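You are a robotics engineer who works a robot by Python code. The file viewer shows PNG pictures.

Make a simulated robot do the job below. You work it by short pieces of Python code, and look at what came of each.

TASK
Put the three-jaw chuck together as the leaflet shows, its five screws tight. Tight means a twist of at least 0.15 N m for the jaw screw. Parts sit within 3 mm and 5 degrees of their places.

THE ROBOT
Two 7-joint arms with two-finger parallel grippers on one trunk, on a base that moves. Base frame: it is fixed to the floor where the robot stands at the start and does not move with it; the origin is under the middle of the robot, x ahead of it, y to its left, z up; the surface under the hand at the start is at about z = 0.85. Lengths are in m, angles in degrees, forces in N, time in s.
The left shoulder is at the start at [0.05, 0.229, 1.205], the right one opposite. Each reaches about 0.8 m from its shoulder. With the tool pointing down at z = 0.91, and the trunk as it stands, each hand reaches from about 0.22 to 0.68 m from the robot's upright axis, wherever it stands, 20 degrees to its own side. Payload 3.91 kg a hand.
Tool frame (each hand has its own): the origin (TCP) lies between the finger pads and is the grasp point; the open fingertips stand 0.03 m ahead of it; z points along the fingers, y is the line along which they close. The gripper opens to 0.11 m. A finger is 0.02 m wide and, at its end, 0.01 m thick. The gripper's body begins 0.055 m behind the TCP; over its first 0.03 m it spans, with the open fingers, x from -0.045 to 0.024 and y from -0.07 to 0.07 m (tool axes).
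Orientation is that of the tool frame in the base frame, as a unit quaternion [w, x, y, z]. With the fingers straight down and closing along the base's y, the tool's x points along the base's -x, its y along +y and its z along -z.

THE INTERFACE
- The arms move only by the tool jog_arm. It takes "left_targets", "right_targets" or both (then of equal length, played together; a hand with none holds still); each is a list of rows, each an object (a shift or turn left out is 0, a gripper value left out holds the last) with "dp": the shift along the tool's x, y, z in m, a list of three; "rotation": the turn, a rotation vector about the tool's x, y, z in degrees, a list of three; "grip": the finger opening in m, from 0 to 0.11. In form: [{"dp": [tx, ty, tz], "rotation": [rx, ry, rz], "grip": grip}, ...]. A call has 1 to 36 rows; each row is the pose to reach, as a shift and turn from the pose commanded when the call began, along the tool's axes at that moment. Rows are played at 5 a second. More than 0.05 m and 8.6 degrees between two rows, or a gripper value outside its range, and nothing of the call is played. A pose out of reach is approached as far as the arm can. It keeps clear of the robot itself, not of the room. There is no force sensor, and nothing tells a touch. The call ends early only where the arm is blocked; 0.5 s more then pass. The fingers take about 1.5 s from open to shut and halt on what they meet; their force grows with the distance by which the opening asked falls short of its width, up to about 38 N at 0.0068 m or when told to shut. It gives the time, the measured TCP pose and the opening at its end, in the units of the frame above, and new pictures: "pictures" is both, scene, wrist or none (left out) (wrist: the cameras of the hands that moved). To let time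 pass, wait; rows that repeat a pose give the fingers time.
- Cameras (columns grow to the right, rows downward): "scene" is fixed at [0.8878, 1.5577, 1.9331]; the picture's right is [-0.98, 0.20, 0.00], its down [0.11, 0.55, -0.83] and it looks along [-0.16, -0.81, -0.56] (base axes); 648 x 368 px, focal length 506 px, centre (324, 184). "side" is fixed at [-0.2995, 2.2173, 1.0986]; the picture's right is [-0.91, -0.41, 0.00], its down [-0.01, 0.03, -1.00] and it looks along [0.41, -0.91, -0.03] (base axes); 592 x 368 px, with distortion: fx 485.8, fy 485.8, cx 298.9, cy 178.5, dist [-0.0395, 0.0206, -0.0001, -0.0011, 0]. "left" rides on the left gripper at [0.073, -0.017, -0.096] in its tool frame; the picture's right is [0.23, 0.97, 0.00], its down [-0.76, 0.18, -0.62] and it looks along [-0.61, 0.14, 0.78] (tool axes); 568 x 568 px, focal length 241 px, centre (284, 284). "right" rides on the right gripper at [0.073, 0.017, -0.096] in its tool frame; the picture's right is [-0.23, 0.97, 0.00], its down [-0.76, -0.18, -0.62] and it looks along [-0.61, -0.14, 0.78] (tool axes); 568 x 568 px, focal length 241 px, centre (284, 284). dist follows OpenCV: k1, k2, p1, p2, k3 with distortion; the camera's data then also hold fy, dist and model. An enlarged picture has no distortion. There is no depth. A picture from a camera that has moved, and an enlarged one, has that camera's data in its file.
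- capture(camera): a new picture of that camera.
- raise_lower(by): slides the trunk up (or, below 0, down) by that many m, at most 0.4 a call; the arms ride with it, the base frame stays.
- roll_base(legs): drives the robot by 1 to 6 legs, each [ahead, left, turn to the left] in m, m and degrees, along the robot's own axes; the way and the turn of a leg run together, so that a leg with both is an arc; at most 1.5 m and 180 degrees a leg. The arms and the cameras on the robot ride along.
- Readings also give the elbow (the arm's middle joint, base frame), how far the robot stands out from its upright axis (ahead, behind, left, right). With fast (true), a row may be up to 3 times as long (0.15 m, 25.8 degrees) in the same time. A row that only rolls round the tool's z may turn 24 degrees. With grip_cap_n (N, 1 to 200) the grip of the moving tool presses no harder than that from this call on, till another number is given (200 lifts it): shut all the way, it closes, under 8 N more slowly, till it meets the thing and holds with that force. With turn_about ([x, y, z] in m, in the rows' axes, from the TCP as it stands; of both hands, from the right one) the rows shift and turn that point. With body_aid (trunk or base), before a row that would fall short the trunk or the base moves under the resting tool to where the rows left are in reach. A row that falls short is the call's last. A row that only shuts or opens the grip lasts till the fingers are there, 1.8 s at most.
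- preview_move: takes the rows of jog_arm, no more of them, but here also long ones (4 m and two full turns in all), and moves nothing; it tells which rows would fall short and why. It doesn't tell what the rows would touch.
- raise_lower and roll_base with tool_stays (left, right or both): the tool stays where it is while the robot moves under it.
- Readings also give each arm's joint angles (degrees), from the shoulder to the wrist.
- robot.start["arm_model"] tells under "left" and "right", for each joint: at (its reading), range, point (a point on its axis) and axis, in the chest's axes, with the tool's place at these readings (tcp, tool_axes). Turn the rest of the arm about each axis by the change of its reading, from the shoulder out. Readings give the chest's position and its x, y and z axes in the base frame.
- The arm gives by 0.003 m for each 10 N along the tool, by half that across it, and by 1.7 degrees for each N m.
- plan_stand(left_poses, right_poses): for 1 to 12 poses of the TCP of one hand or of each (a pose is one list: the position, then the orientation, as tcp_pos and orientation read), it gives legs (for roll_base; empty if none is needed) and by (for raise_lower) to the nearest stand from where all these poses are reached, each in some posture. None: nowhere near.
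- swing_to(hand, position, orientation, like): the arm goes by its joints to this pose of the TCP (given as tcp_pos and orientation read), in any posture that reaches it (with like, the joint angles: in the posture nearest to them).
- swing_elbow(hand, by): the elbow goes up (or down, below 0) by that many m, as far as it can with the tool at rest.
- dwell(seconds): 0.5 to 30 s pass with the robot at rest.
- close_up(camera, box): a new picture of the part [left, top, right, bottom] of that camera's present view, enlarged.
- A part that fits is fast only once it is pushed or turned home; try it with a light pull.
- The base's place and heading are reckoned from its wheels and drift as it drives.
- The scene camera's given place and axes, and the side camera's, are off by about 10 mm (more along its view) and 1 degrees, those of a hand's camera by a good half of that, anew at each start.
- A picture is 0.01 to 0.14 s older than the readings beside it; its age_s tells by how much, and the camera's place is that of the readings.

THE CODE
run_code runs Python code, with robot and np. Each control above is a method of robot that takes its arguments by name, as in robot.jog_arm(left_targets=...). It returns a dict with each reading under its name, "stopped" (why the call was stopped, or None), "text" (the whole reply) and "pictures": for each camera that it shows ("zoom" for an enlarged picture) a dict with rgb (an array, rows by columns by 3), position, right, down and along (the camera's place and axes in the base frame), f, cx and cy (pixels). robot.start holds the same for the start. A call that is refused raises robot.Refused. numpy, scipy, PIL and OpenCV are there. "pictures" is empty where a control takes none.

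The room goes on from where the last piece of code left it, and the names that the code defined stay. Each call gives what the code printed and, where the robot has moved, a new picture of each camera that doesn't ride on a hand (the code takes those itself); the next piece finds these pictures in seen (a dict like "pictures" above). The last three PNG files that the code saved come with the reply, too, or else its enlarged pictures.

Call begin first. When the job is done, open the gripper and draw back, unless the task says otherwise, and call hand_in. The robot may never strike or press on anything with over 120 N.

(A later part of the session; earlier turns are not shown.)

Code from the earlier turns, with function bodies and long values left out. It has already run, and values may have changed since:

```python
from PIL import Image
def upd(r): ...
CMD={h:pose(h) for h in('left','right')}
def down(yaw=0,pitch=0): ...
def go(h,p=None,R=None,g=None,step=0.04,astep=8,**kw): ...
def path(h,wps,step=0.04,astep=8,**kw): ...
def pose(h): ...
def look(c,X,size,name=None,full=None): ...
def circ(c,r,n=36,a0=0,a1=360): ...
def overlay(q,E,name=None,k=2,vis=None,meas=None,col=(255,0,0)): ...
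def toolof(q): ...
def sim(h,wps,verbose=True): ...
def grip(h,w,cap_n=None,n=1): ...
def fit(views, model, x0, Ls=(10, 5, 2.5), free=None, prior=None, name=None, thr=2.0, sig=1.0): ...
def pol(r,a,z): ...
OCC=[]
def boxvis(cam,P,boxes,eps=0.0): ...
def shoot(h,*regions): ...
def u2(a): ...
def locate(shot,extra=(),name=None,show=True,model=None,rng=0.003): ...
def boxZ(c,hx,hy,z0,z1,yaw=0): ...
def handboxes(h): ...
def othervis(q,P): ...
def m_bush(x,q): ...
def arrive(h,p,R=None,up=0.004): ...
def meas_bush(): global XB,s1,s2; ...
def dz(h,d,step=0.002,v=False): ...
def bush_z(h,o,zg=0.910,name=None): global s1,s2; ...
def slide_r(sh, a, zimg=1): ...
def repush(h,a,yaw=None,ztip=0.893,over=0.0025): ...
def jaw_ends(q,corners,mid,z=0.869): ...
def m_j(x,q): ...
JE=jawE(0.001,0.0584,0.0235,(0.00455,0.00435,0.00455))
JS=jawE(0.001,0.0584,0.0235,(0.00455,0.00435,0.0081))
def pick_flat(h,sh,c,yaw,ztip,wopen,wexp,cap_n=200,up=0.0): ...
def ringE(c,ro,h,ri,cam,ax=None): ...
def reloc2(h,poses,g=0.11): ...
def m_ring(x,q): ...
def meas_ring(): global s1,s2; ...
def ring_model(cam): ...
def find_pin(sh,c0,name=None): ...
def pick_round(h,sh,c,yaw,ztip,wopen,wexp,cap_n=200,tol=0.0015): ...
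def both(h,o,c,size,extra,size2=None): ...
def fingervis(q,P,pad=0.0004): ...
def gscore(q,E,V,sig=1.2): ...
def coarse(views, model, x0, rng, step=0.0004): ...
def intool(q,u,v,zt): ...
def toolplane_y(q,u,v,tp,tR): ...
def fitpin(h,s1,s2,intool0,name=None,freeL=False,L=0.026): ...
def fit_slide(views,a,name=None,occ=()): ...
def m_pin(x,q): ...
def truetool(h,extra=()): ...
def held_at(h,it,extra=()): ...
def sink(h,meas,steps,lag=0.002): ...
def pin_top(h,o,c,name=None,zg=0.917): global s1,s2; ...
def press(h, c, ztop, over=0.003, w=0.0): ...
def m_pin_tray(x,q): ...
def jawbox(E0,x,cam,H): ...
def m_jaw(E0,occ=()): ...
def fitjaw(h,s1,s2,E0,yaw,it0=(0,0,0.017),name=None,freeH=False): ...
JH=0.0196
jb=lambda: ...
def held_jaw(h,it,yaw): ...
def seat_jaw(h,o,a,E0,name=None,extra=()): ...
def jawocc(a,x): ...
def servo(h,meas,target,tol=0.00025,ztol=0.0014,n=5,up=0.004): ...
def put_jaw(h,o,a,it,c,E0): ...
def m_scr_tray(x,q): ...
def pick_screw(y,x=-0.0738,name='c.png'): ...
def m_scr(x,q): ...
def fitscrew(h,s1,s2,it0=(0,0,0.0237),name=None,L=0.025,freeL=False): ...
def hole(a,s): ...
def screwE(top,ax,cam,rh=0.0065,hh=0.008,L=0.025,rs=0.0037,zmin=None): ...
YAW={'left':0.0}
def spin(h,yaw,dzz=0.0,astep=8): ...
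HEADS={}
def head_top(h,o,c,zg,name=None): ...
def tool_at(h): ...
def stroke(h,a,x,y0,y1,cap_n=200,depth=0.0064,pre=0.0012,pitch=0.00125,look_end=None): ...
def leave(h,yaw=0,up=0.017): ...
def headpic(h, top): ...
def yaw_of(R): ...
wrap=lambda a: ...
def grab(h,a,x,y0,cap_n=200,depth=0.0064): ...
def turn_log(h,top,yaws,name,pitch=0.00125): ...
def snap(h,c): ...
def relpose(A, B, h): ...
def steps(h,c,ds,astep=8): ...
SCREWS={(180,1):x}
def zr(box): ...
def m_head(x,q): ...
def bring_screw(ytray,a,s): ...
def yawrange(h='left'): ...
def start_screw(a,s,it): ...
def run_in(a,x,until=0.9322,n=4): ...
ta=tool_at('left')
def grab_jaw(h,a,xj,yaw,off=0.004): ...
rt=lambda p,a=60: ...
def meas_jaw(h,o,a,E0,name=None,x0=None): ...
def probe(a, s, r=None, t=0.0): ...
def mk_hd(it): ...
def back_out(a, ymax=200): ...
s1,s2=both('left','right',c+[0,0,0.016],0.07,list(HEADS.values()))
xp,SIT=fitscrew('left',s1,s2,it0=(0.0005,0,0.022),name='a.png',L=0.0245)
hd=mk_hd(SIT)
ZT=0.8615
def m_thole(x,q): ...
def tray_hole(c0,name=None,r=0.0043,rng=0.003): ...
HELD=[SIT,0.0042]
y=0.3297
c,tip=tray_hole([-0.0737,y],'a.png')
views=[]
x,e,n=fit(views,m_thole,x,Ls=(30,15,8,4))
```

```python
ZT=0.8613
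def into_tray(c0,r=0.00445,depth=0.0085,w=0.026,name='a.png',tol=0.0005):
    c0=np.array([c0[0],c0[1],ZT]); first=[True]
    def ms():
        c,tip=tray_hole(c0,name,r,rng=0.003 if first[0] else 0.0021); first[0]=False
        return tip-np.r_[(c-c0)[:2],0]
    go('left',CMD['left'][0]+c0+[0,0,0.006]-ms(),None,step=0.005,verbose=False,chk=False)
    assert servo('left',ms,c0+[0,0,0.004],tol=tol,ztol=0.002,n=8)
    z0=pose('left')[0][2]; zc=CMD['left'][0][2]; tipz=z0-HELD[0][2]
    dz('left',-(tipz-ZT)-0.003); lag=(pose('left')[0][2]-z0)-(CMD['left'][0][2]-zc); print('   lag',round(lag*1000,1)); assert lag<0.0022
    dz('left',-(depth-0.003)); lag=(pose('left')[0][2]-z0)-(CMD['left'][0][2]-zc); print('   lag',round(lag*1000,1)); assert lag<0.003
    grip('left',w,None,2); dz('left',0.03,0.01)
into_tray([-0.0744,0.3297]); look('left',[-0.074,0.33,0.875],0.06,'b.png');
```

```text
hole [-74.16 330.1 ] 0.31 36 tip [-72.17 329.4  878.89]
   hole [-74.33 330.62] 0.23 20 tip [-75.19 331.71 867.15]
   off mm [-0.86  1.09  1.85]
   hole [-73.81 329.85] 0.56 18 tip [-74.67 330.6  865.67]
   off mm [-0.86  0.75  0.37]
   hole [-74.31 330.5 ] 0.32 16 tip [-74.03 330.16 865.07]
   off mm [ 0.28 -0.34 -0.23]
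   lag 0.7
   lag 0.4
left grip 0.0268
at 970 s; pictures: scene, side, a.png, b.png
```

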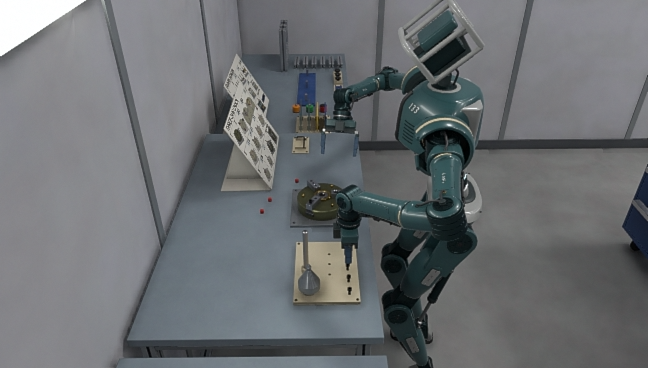

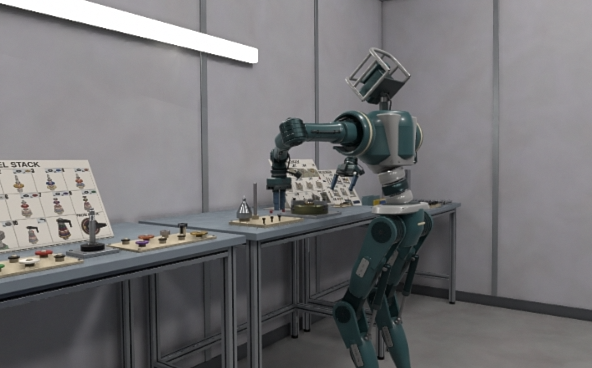

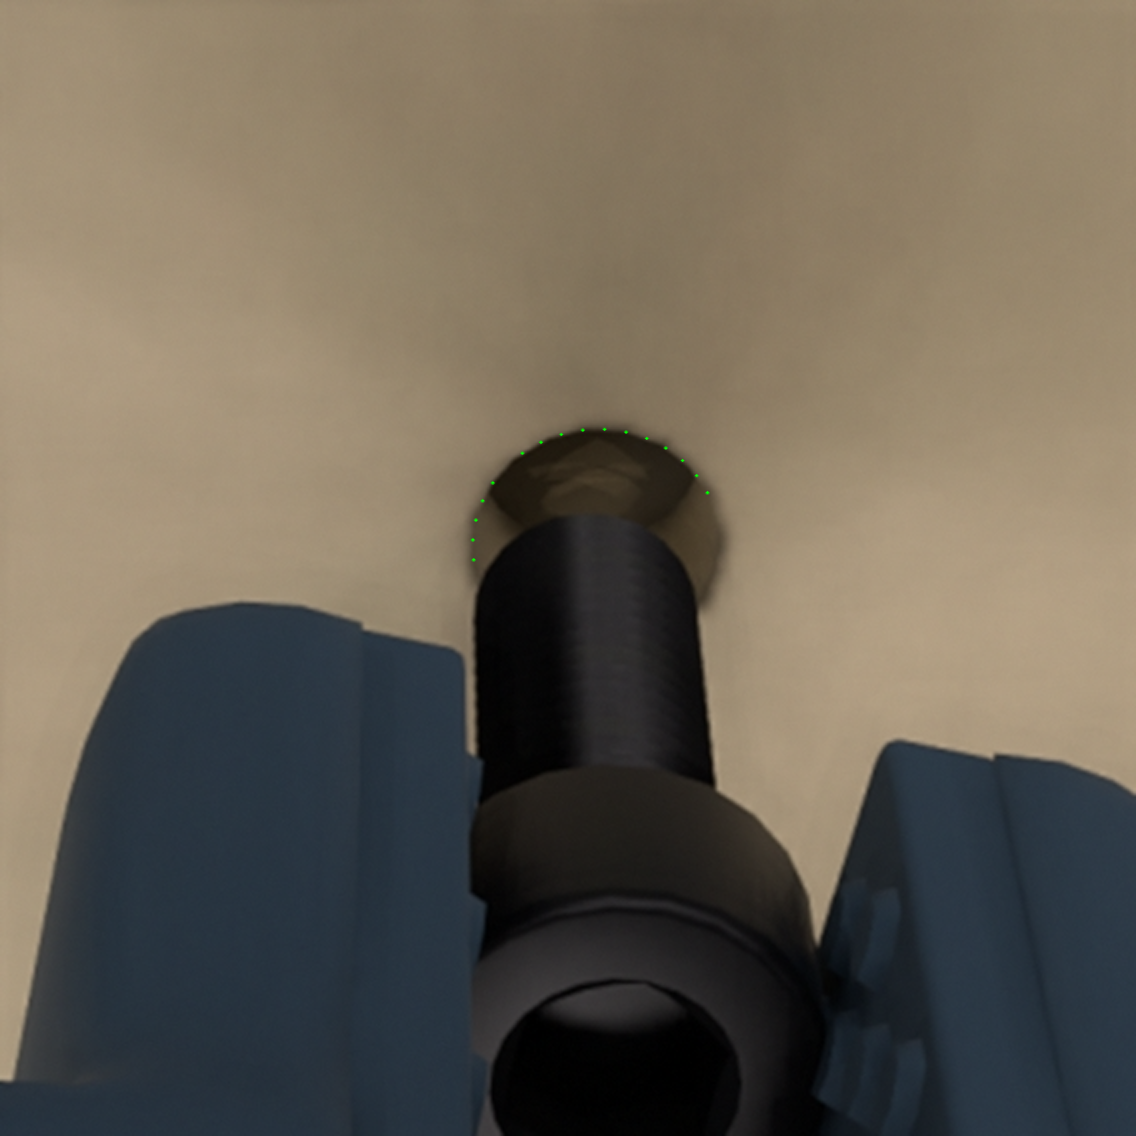

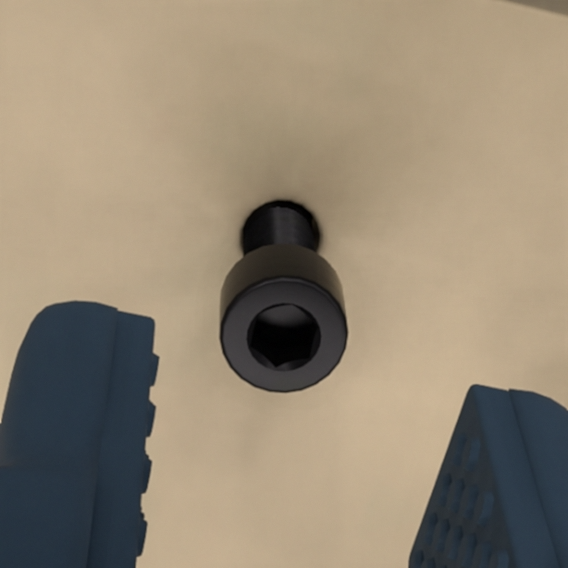

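```python
def to_chuck(c,z=0.975,g=0.022):
    go('left',CMD['left'][0]*[1,1,0]+[0,0,1.0],None,step=0.025,verbose=False)
    path('left',[([-0.06,0.17,1.0],down(YAW['left']),g),([c[0],c[1],1.0],down(YAW['left'])),([c[0],c[1],z],down(YAW['left']))],step=0.03,verbose=False)
def screw_home(ytray):
    # the freed screw, hanging above the chuck, goes back to the tray
    global SIT
    p=pose('left')[0]; s1,s2=both('left','right',p-[0,0,0.04],0.07,list(HEADS.values())); xp,SIT=fitscrew('left',s1,s2,it0=(0,0,0.0238),name='c.png',L=0.0245)
    HELD[:]=[SIT,0.0042]
    go('left',CMD['left'][0]*[1,1,0]+[0,0,1.01],None,step=0.02,verbose=False)
    path('left',[([-0.06,0.17,1.01],down(0)),([-0.0738,ytray,0.99],down(0)),([-0.0738,ytray,ZT+0.0546+0.018],down(0))],step=0.03,verbose=False)
    into_tray([-0.0744,ytray]); look('left',[-0.074,ytray,0.875],0.06,'b.png')
def unscrew_last(a,x,y0,y1=200):
    global SIT,hd
    grab('left',a,x,y0); SIT=np.array([0,0,ta()[2]-x[2]+0.0325]); hd=mk_hd(SIT); z=hd()[2]
    dz('left',0.0025)
    while hd()[2]<0.9368 and YAW['left']<y1: spin('left',min(YAW['left']+40,y1),0.00014)
    print('   head',rt(hd(),a),'yaw',YAW['left']); assert hd()[2]>0.9368
    go('left',CMD['left'][0]+[0,0,0.0265],None,step=0.004,verbose=False,chk=False); spin('left',0,astep=20)
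go('right',pol(0.16,-100,0.99),down(-280,33),verbose=False)
x=SCREWS[(60,1)]; to_chuck(x,x[2]+0.042)
x,ss=head_top('left','right',x,x[2],'d.png'); HEADS.pop((60,1)); SCREWS.pop((60,1))
unscrew_last(60,x,-45); screw_home(0.2801)
```

```text
head top [ 39.03  67.96 935.4 ] [-0.1  0.4] 0.57 123
   off mm [-0.77  0.65  0.71]
   off mm [ 0.35 -0.03  0.39]
left grip 0.0112
   head [ 78.16  -1.15 938.04] yaw -5
   screw top [ 39.25  68.53 963.46] [-0.2  0.5] L 24.5 0.32 129 top in tool [ 0.06  0.28 24.4 ] tip in tool [ 0.42  0.17 56.89]
   hole [-74.1 279.6] 0.27 26 tip [-73.72 279.12 876.62]
   hole [-74.85 280.59] 0.32 21 tip [-74.49 281.1  867.51]
   off mm [0.36 0.52 2.21]
   hole [-73.49 280.69] 0.37 19 tip [-73.29 280.54 866.42]
   off mm [ 0.2  -0.16  1.12]
   lag -2.1
   lag -1.3
left grip 0.0263
at 994 s; pictures: scene, side, c.png, a.png, b.png
```

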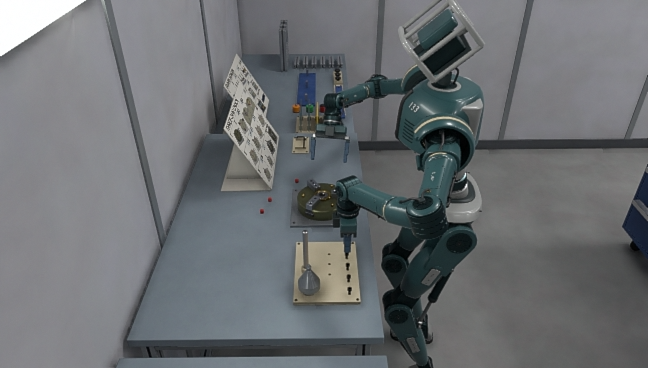

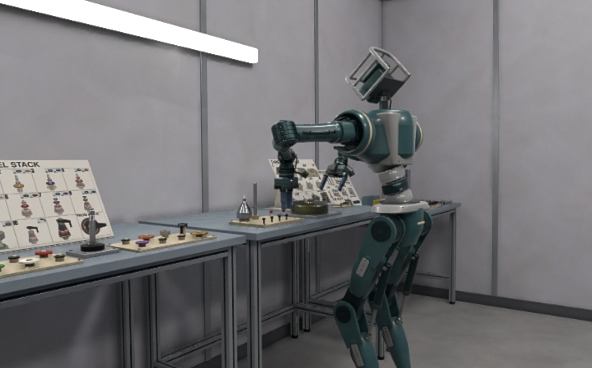

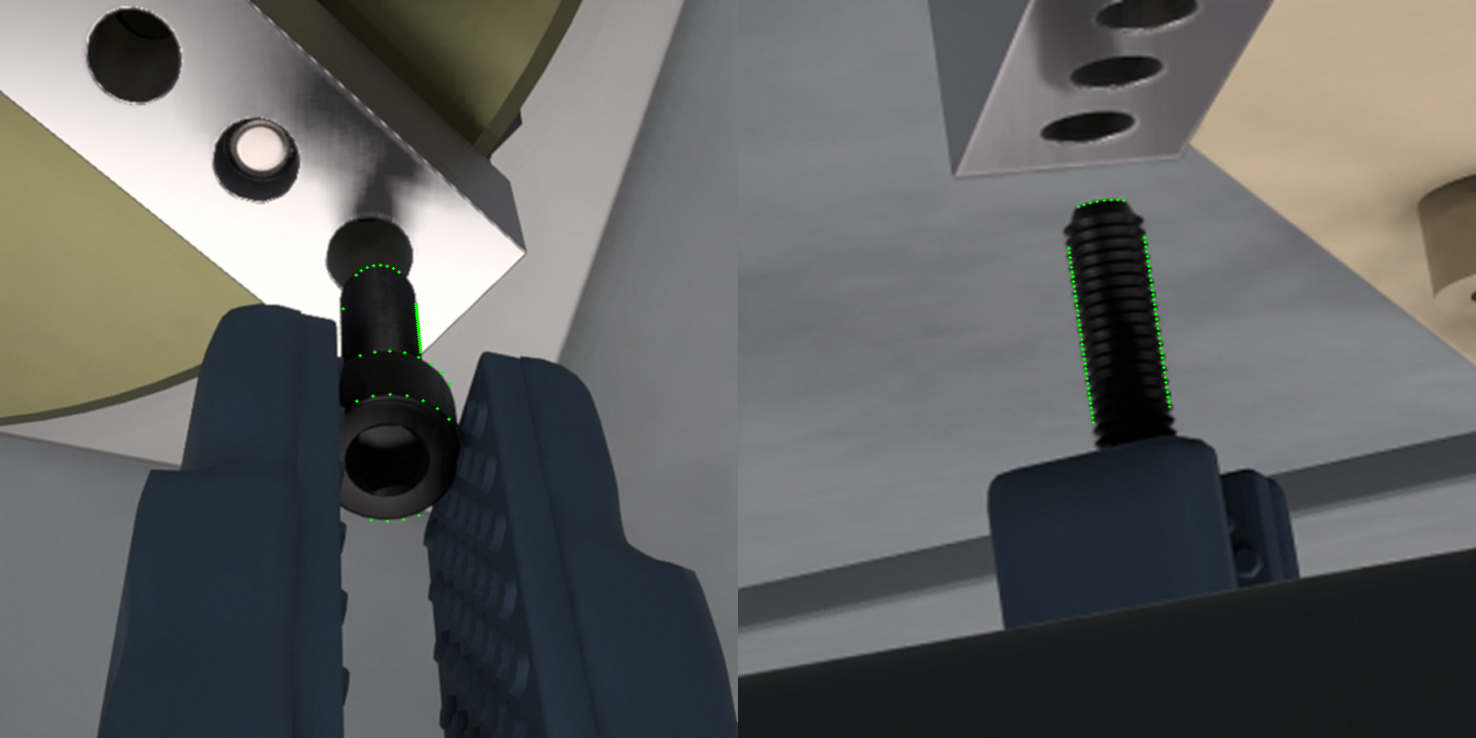

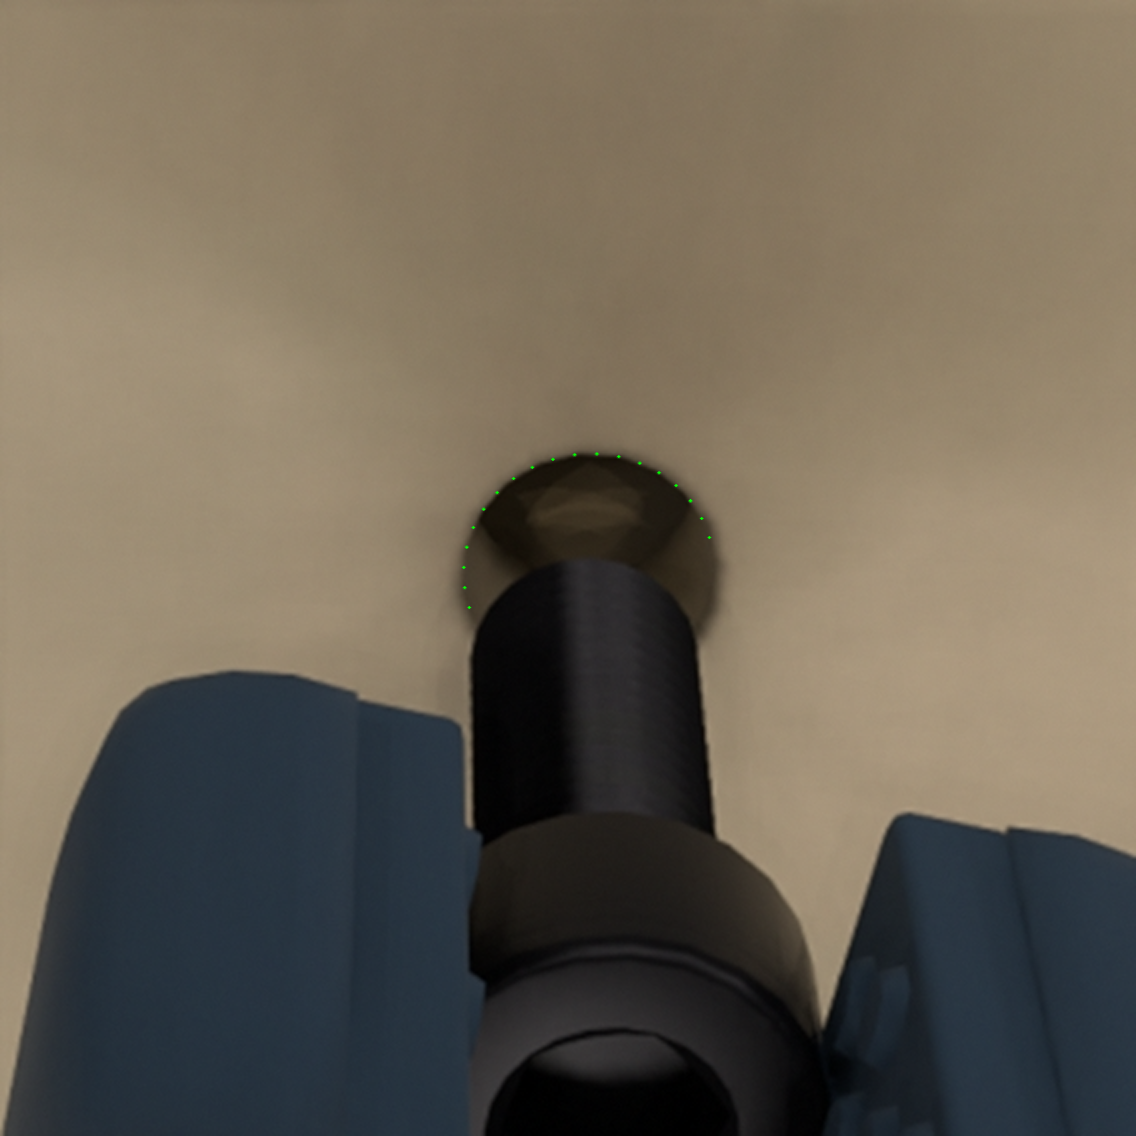

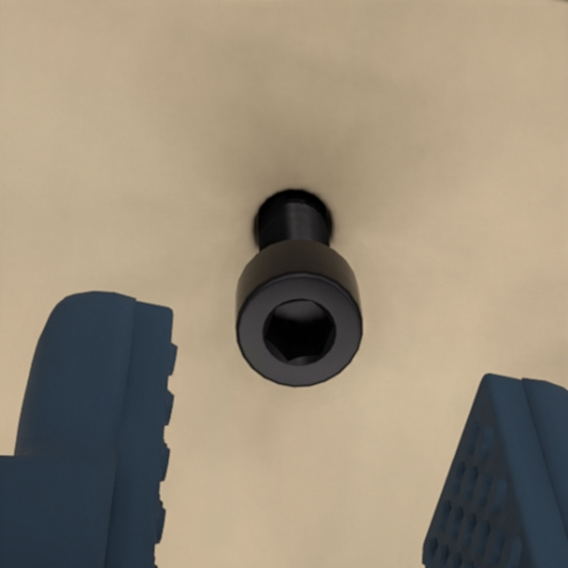

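```python
go('right',pol(0.175,-108,0.985),down(80,30),verbose=False)
x=SCREWS[(180,1)]; to_chuck(x,x[2]+0.042); HEADS.pop((180,1)); SCREWS.pop((180,1))
x,ss=head_top('left','right',x,x[2],'d.png')
spin('left',-74,astep=20); grab('left',180,x,-70)
def steps(h,c,ds,astep=8):
    ex=list(HEADS.values())+handboxes('right')
    A=snap(h,c); tp,tR=locate(A,extra=ex,show=False); y0=YAW[h]; a0=yaw_of(tR); r0=yaw_of(pose(h)[1]); out=[]
    for d in ds:
        if d=='open': grip(h,0.022,None,2)
        elif d=='shut': grip(h,0,None,3)
        elif d=='wait': upd(robot.dwell(seconds=2))
        else: spin(h,YAW[h]+d,astep=astep)
        (tp2,R2),e=relpose(A,snap(h,c),h); out.append((d,round(float(wrap(yaw_of(R2)-a0)-(YAW[h]-y0)),2),round(float(wrap(yaw_of(pose(h)[1])-r0)-(YAW[h]-y0)),2)))
    print('   step, lag by picture, by reading:',out); return out
im0=headpic('left',x[:3])[0]
steps('left',x,[1,1,1,1,1,1,1,1]);
L4=turn_log('left',x*[1,1,0,1,1]+[0,0,0.9305,0,0],[-62,-50,-35,-20,0,20,40,60,90,120,150,180],'a.png')
```

```text
head top [-78.39   0.42 930.68] [ 1.  -1.2] 0.6 125
   off mm [-0.26 -0.1   0.27]
left grip 0.0123
   step, lag by picture, by reading: [(1, -0.4, -0.27), (1, -0.71, -0.46), (1, -0.01, 0.01), (1, -0.56, -0.58), (1, -0.76, -0.52), (1, -0.45, -0.31), (1, -0.74, -0.48), (1, -0.39, -0.25)]
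   yaw   -62 lag read -0.41 pic -0.57  hex  25.1 (0.14) tool [-78.3  -0.6 955.2] grip 0.0123
   yaw   -50 lag read -0.26 pic -0.34  hex  13.1 (0.14) tool [-78.3  -0.2 955.1] grip 0.0123
   yaw   -35 lag read -0.07 pic -0.02  hex  21.6 (0.04) tool [-78.1  -0.4 955. ] grip 0.0114
   yaw   -20 lag read -0.45 pic -0.60  hex  25.7 (0.13) tool [-79.4   0.1 955. ] grip 0.0114
   yaw     0 lag read -0.36 pic -0.42  hex  11.1 (0.14) tool [-79.9  -0.3 955. ] grip 0.0118
   yaw    20 lag read -0.39 pic -0.56  hex  -8.2 (0.14) tool [-79.8  -0.6 955.1] grip 0.0118
   yaw    40 lag read -0.27 pic -0.35  hex -16.1 (0.27) tool [-79.8  -1.1 955.2] grip 0.0118
   yaw    60 lag read -0.09 pic -0.30  hex -17.2 (0.20) tool [-79.1  -0.9 954.9] grip 0.0118
   yaw    90 lag read -0.12 pic -0.23  hex -11.7 (0.17) tool [-78.3  -1.  955.1] grip 0.0118
   yaw   120 lag read  0.04 pic -0.03  hex  -7.0 (0.11) tool [-77.6  -0.6 955.5] grip 0.0118
   yaw   150 lag read  0.27 pic -0.14  hex   0.5 (0.21) tool [-77.1  -0.4 955.5] grip 0.0118
   yaw   180 lag read -0.13 pic -0.34  hex  27.5 (0.20) tool [-77.5   0.5 955.5] grip 0.0118
at 1017 s; pictures: scene, side, d.png, a.png
```

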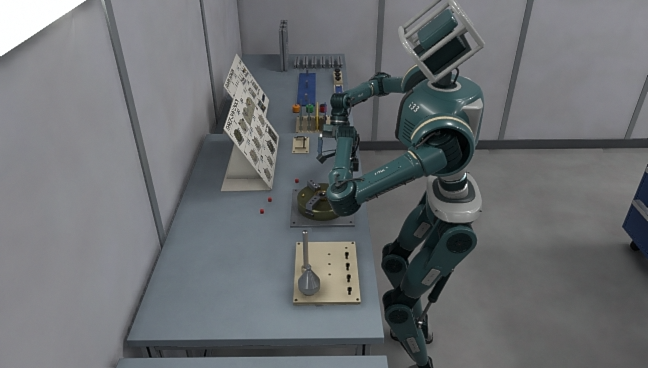

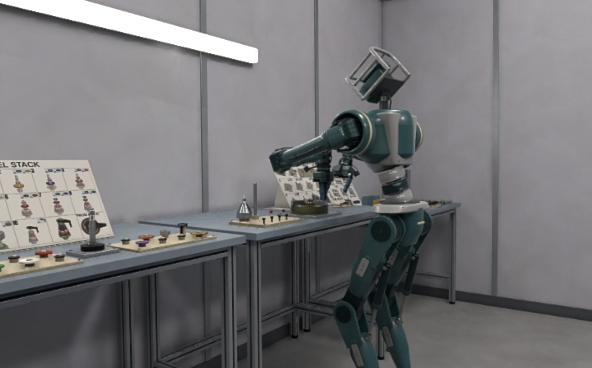

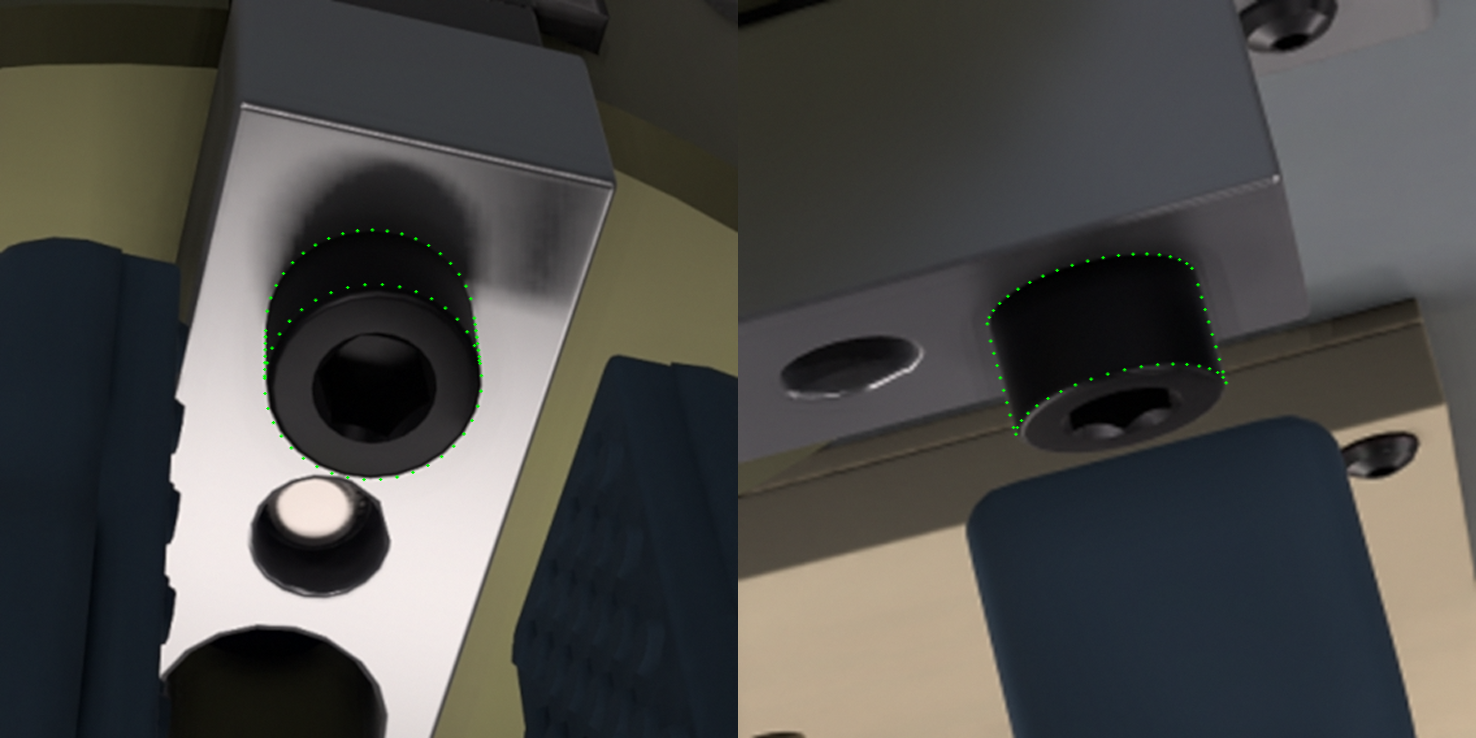

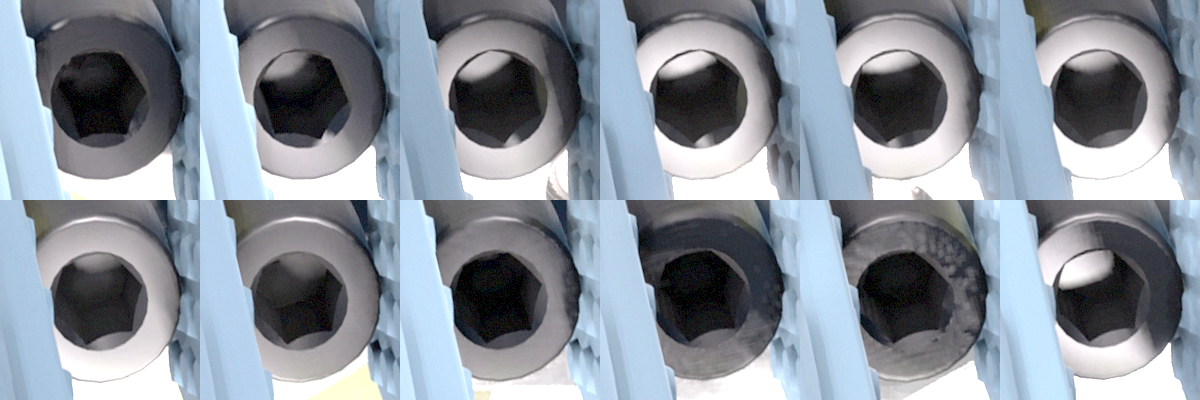

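```python
spin('left',240,0.0002)
leave('left'); x,ss=head_top('left','right',x,0.9313,'d.png')
while x[2]<0.9346:
    y0,y1=yawrange(); y0=np.floor(y0); y1=np.ceil(max(y1,y0-320)); turn=min(y0-y1,(0.9351-x[2])/0.00125*360)
    grab('left',180,x,y1); go('left',CMD['left'][0]-0.0004*u2(180),None,verbose=False,chk=False); spin('left',y1+turn,0.00125*turn/360)
    leave('left'); x,ss=head_top('left','right',x,x[2]+0.001,'d.png')
unscrew_last(180,x,-70,240); screw_home(0.2305)
```

```text
left grip 0.0218
   head top [-79.61  -0.15 931.26] [-0.  -1.1] 0.66 103
   off mm [ 0.6  -0.35 -0.01]
   off mm [ 0.16 -0.28 -0.57]
left grip 0.0112
left grip 0.0224
   head top [-78.7    0.   932.35] [-0.  -0.6] 0.66 103
   off mm [ 0.67 -0.39 -0.21]
   off mm [-0.37 -0.41  0.89]
   off mm [-0.33  0.59  0.06]
   off mm [ 0.75 -0.51  1.03]
   off mm [-0.33  0.7  -0.49]
left grip 0.0119
left grip 0.0218
   head top [-78.3   -0.21 933.38] [-0.6 -0.5] 0.53 106
   off mm [-0.35  1.17  0.11]
   off mm [0.24 0.37 0.4 ]
left grip 0.012
left grip 0.0219
   head top [-78.29  -0.2  934.47] [-0.4 -0.4] 0.57 113
   off mm [ 0.45 -0.02 -0.12]
left grip 0.0113
left grip 0.0225
   head top [-78.29  -0.23 935.1 ] [-0.4 -0.7] 0.6 121
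   off mm [ 0.14 -0.44  0.1 ]
left grip 0.0113
   head [ 77.79   0.39 937.62] yaw 10
   screw top [-78.84  -0.51 964.52] [0.  0.1] L 24.5 0.23 116 top in tool [ 0.44  0.06 22.96] tip in tool [ 0.63  0.01 55.46]
   hole [-74.56 229.29] 0.3 36 tip [-72.96 229.01 879.01]
   hole [-74.41 230.17] 0.49 19 tip [-75.59 230.86 867.38]
   off mm [-1.18  0.7   2.08]
   hole [-74.39 230.14] 0.81 16 tip [-75.36 230.45 864.92]
   off mm [-0.97  0.31 -0.38]
   hole [-74.4  230.12] 0.46 16 tip [-75.32 230.   865.37]
   off mm [-0.92 -0.12  0.07]
   hole [-74.38 230.01] 0.97 14 tip [-75.32 229.96 864.71]
   off mm [-0.94 -0.06 -0.59]
   hole [-74.7  230.61] 0.21 15 tip [-74.24 230.72 863.7 ]
   off mm [ 0.46  0.11 -1.6 ]
   lag 1.3
   lag 1.1
left grip 0.0255
at 1121 s; pictures: scene, side, c.png, a.png, b.png
```

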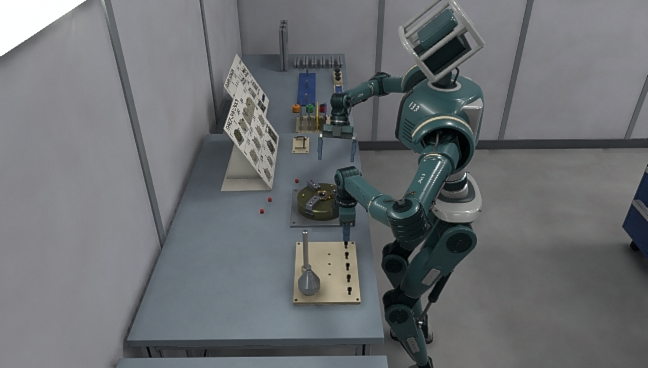

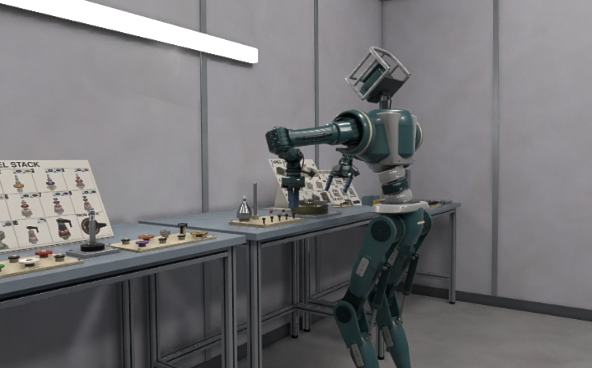

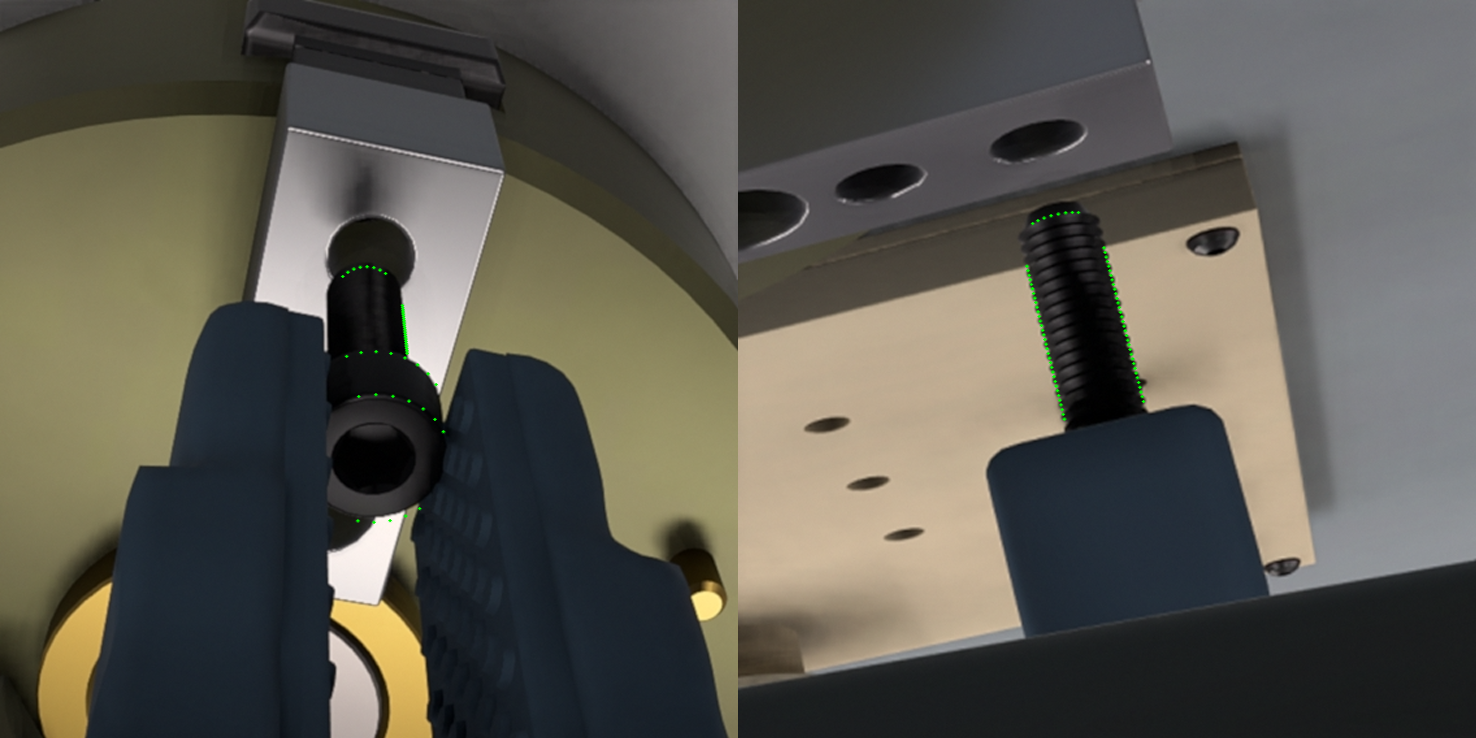

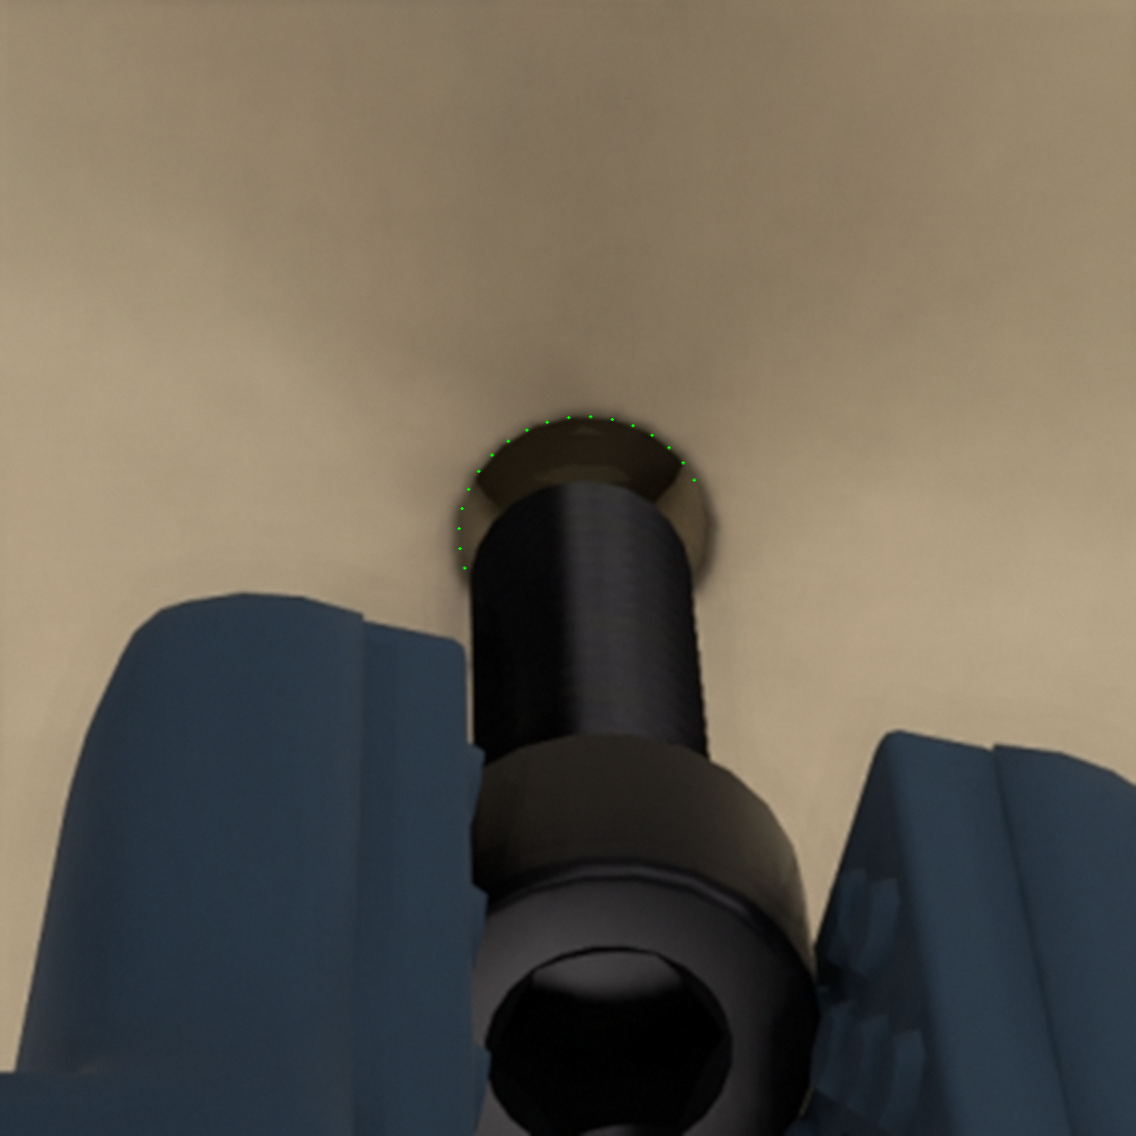

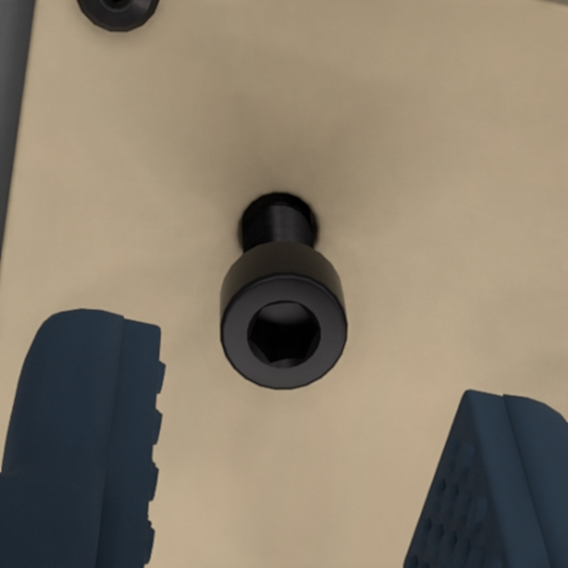

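```python
RINGOCC=OCC[:4]; JOCC={180:OCC[4],60:OCC[5],-60:OCC[6]}
def setocc(): OCC[:]=list(RINGOCC)+list(JOCC.values())
def jaw_off(a,E0,yaw,xy,rout=None,yaw_table=0):
    to_chuck(pol(0.0627,a,0),0.985,0.04)
    spin('left',yaw,astep=20); xj=meas_jaw('left','right',a,E0,'a.png')
    it=grab_jaw('left',a,xj,yaw,off=0.0); spin('left',yaw)
    JOCC.pop(a); setocc(); mj=held_jaw('left',it,a)
    if rout:
        for r in np.linspace(0.0627,rout,4)[1:]:
            p=mj(); go('left',CMD['left'][0]+(pol(r,a,0.9228)-p),None,step=0.003,verbose=False,chk=False)
        print('   drawn to',rt(mj(),a))
    dz('left',0.004); p=mj(); print('   lifted',rt(p,a)); dz('left',0.02,0.004); p=mj(); print('   lifted',rt(p,a)); assert p[2]>0.942
    look('right',pol(rout or 0.0627,a,0.915),0.09,'b.png')
    dz('left',0.035,0.012); zt=0.8495+JH+it[2]
    wp=[([0.1,0.1,1.0],down((yaw+yaw_table)/2)),([xy[0],xy[1],0.99],down(yaw_table)),([xy[0],xy[1],zt+0.012],down(yaw_table))]
    w=sim('left',wp); assert w[0]>0.02
    path('left',wp,step=0.025,verbose=False); YAW['left']=yaw_table
    go('left',[xy[0],xy[1],zt+0.0005],None,step=0.003,verbose=False); grip('left',0.04,None,2); dz('left',0.05,0.015); look('left',[xy[0],xy[1],0.86],0.15,'c.png')
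    go('left',[xy[0]-0.02,xy[1],1.0],None,verbose=False)
def to_chuck(c,z=0.975,g=0.022):
    p=CMD['left'][0]; R=down(YAW['left']); wp=[(p*[1,1,0]+[0,0,max(1.0,p[2])],R)]
    if p[1]>0.22: wp.append(([-0.06,0.17,1.0],R,g))
    path('left',wp+[([c[0],c[1],1.0],R,g),([c[0],c[1],z],R)],step=0.03,verbose=False)
jaw_off(180,JS,0,(0.174,0.206),rout=0.088)
```

```text
jaw 180 r,t,z [ 62.99  -0.45 922.55] 0.54 0.47 226
   off mm [-1.5   0.61  3.95]
   off mm [0.78 0.4  0.52]
   off mm [ 0.76 -0.67 -0.2 ]
left grip 0.0239
   drawn to [ 87.99   0.56 922.54]
   lifted [ 88.39   0.55 925.75]
   lifted [ 88.12   0.54 947.15]
worst (0.061541897810493164, 'fore', 'rod', array([0.174, 0.206, 0.898])) end j [  74.   36.  -87.   67.  -99.   79. -144.] elbow [-0.0743  0.3646  1.1478]
left grip 0.0397
at 1145 s; pictures: scene, side, a.png, b.png, c.png
```

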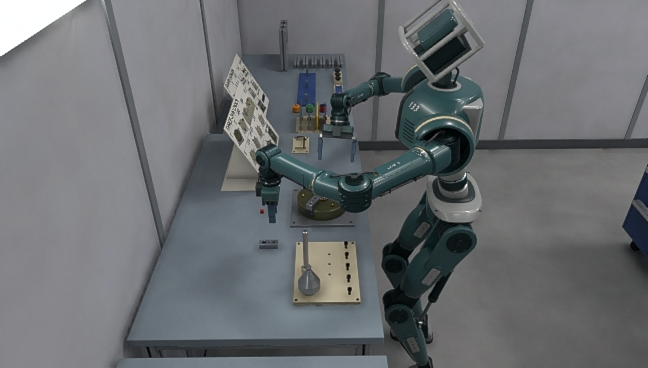

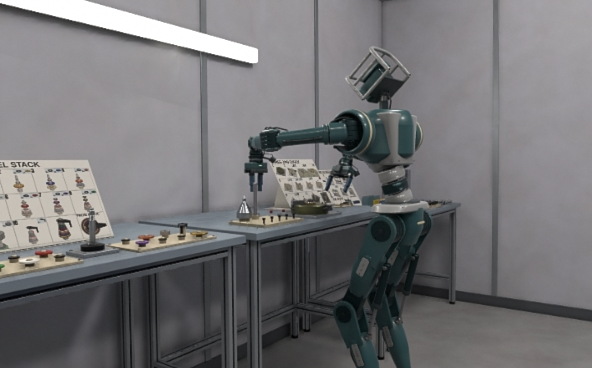

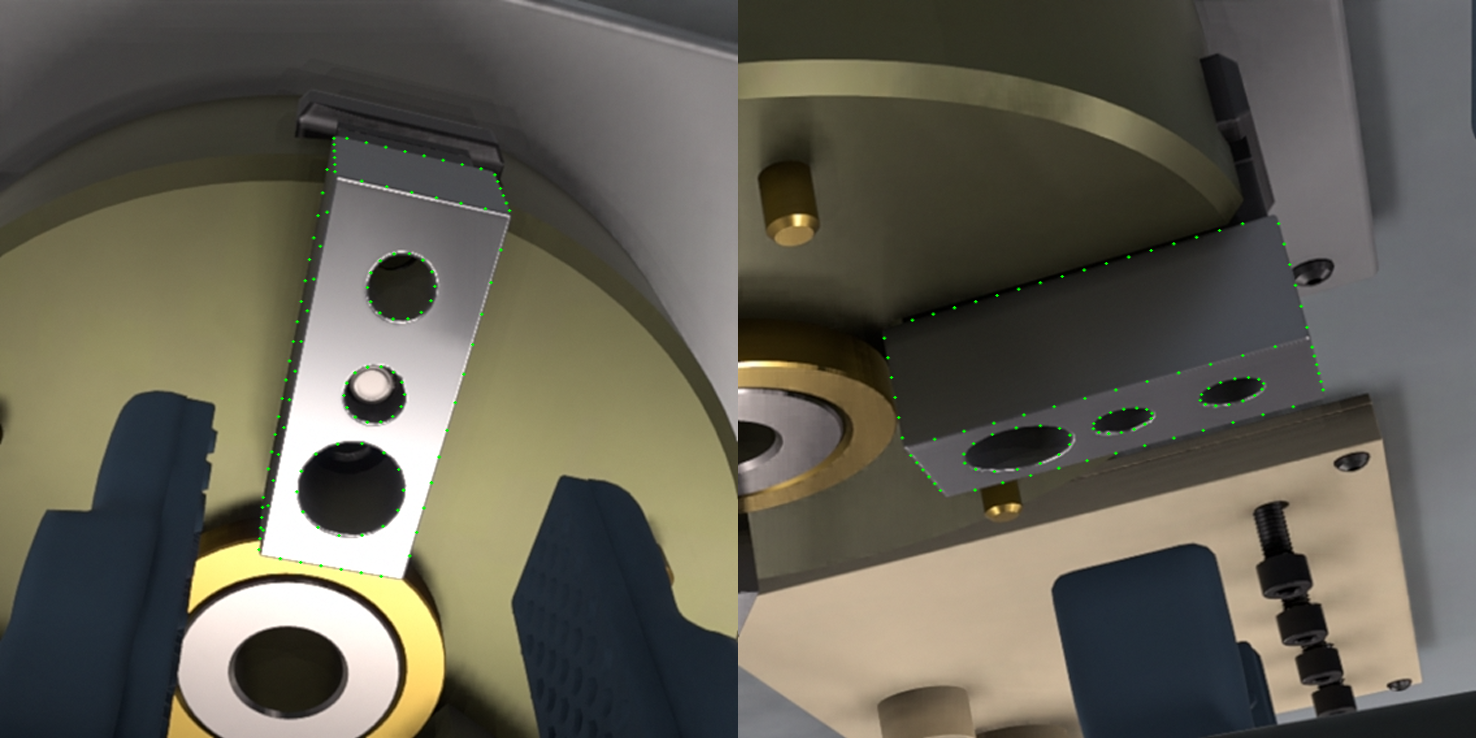

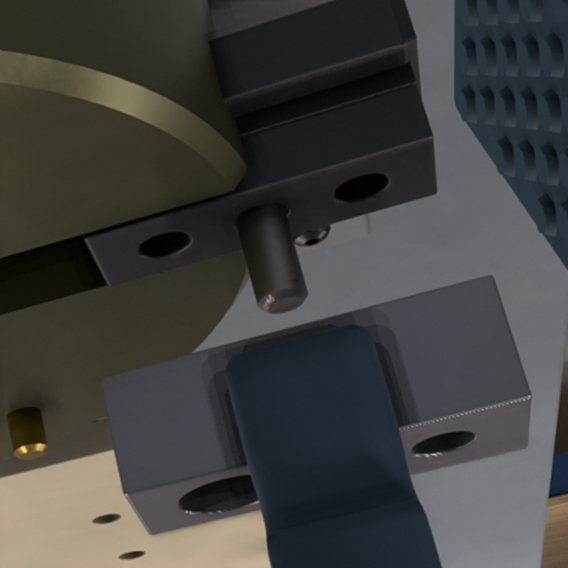

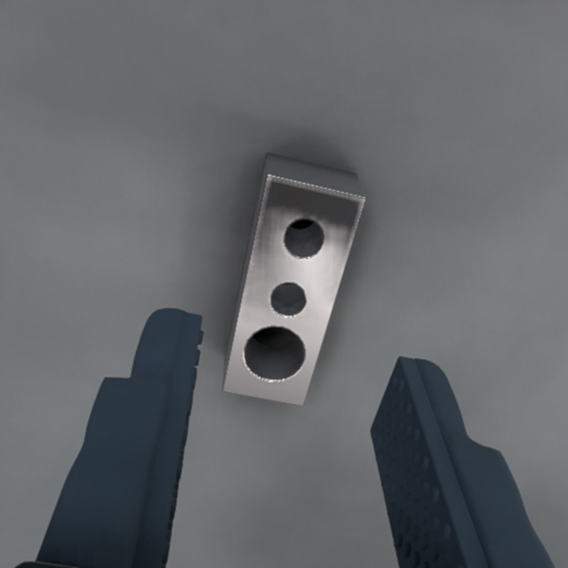

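```python
go('right',pol(0.16,-100,0.99),down(-280,33),verbose=False)
jaw_off(60,JE,60,(0.165,0.139),rout=0.088)
go('right',pol(0.21,-108,0.99),down(-280,30),verbose=False)
jaw_off(-60,JE,120,(0.165,0.074))
```

```text
jaw 60 r,t,z [ 62.01  -0.13 922.75] 0.63 0.59 217
   off mm [ 0.81 -0.14  3.94]
   off mm [-0.55  0.59 -0.61]
   off mm [ 1.02 -0.14  0.24]
left grip 0.0237
   drawn to [ 87.17   0.31 922.73]
   lifted [ 87.79   0.4  925.65]
   lifted [ 88.03   0.26 946.97]
worst (0.07780951701593355, 'fore', 'rod', array([0.165, 0.139, 0.898])) end j [  75.   29.  -88.   68. -100.   80. -135.] elbow [-0.059   0.3316  1.144 ]
left grip 0.0396
   jaw -60 r,t,z [ 62.81  -0.93 922.59] -0.04 0.44 238
   off mm [ 0.71 -0.29  4.16]
   off mm [ 0.71 -0.2   1.02]
left grip 0.0237
   lifted [ 61.77  -1.77 924.  ]
   lifted [ 62.1   -2.33 946.23]
worst (0.0648145059813901, 'cam', 'chuck', array([0.165, 0.074, 0.899])) end j [  75.   20.  -87.   63. -102.   81. -131.] elbow [-0.0456  0.2828  1.1386]
left grip 0.0397
at 1191 s; pictures: scene, side, a.png, b.png, c.png
```

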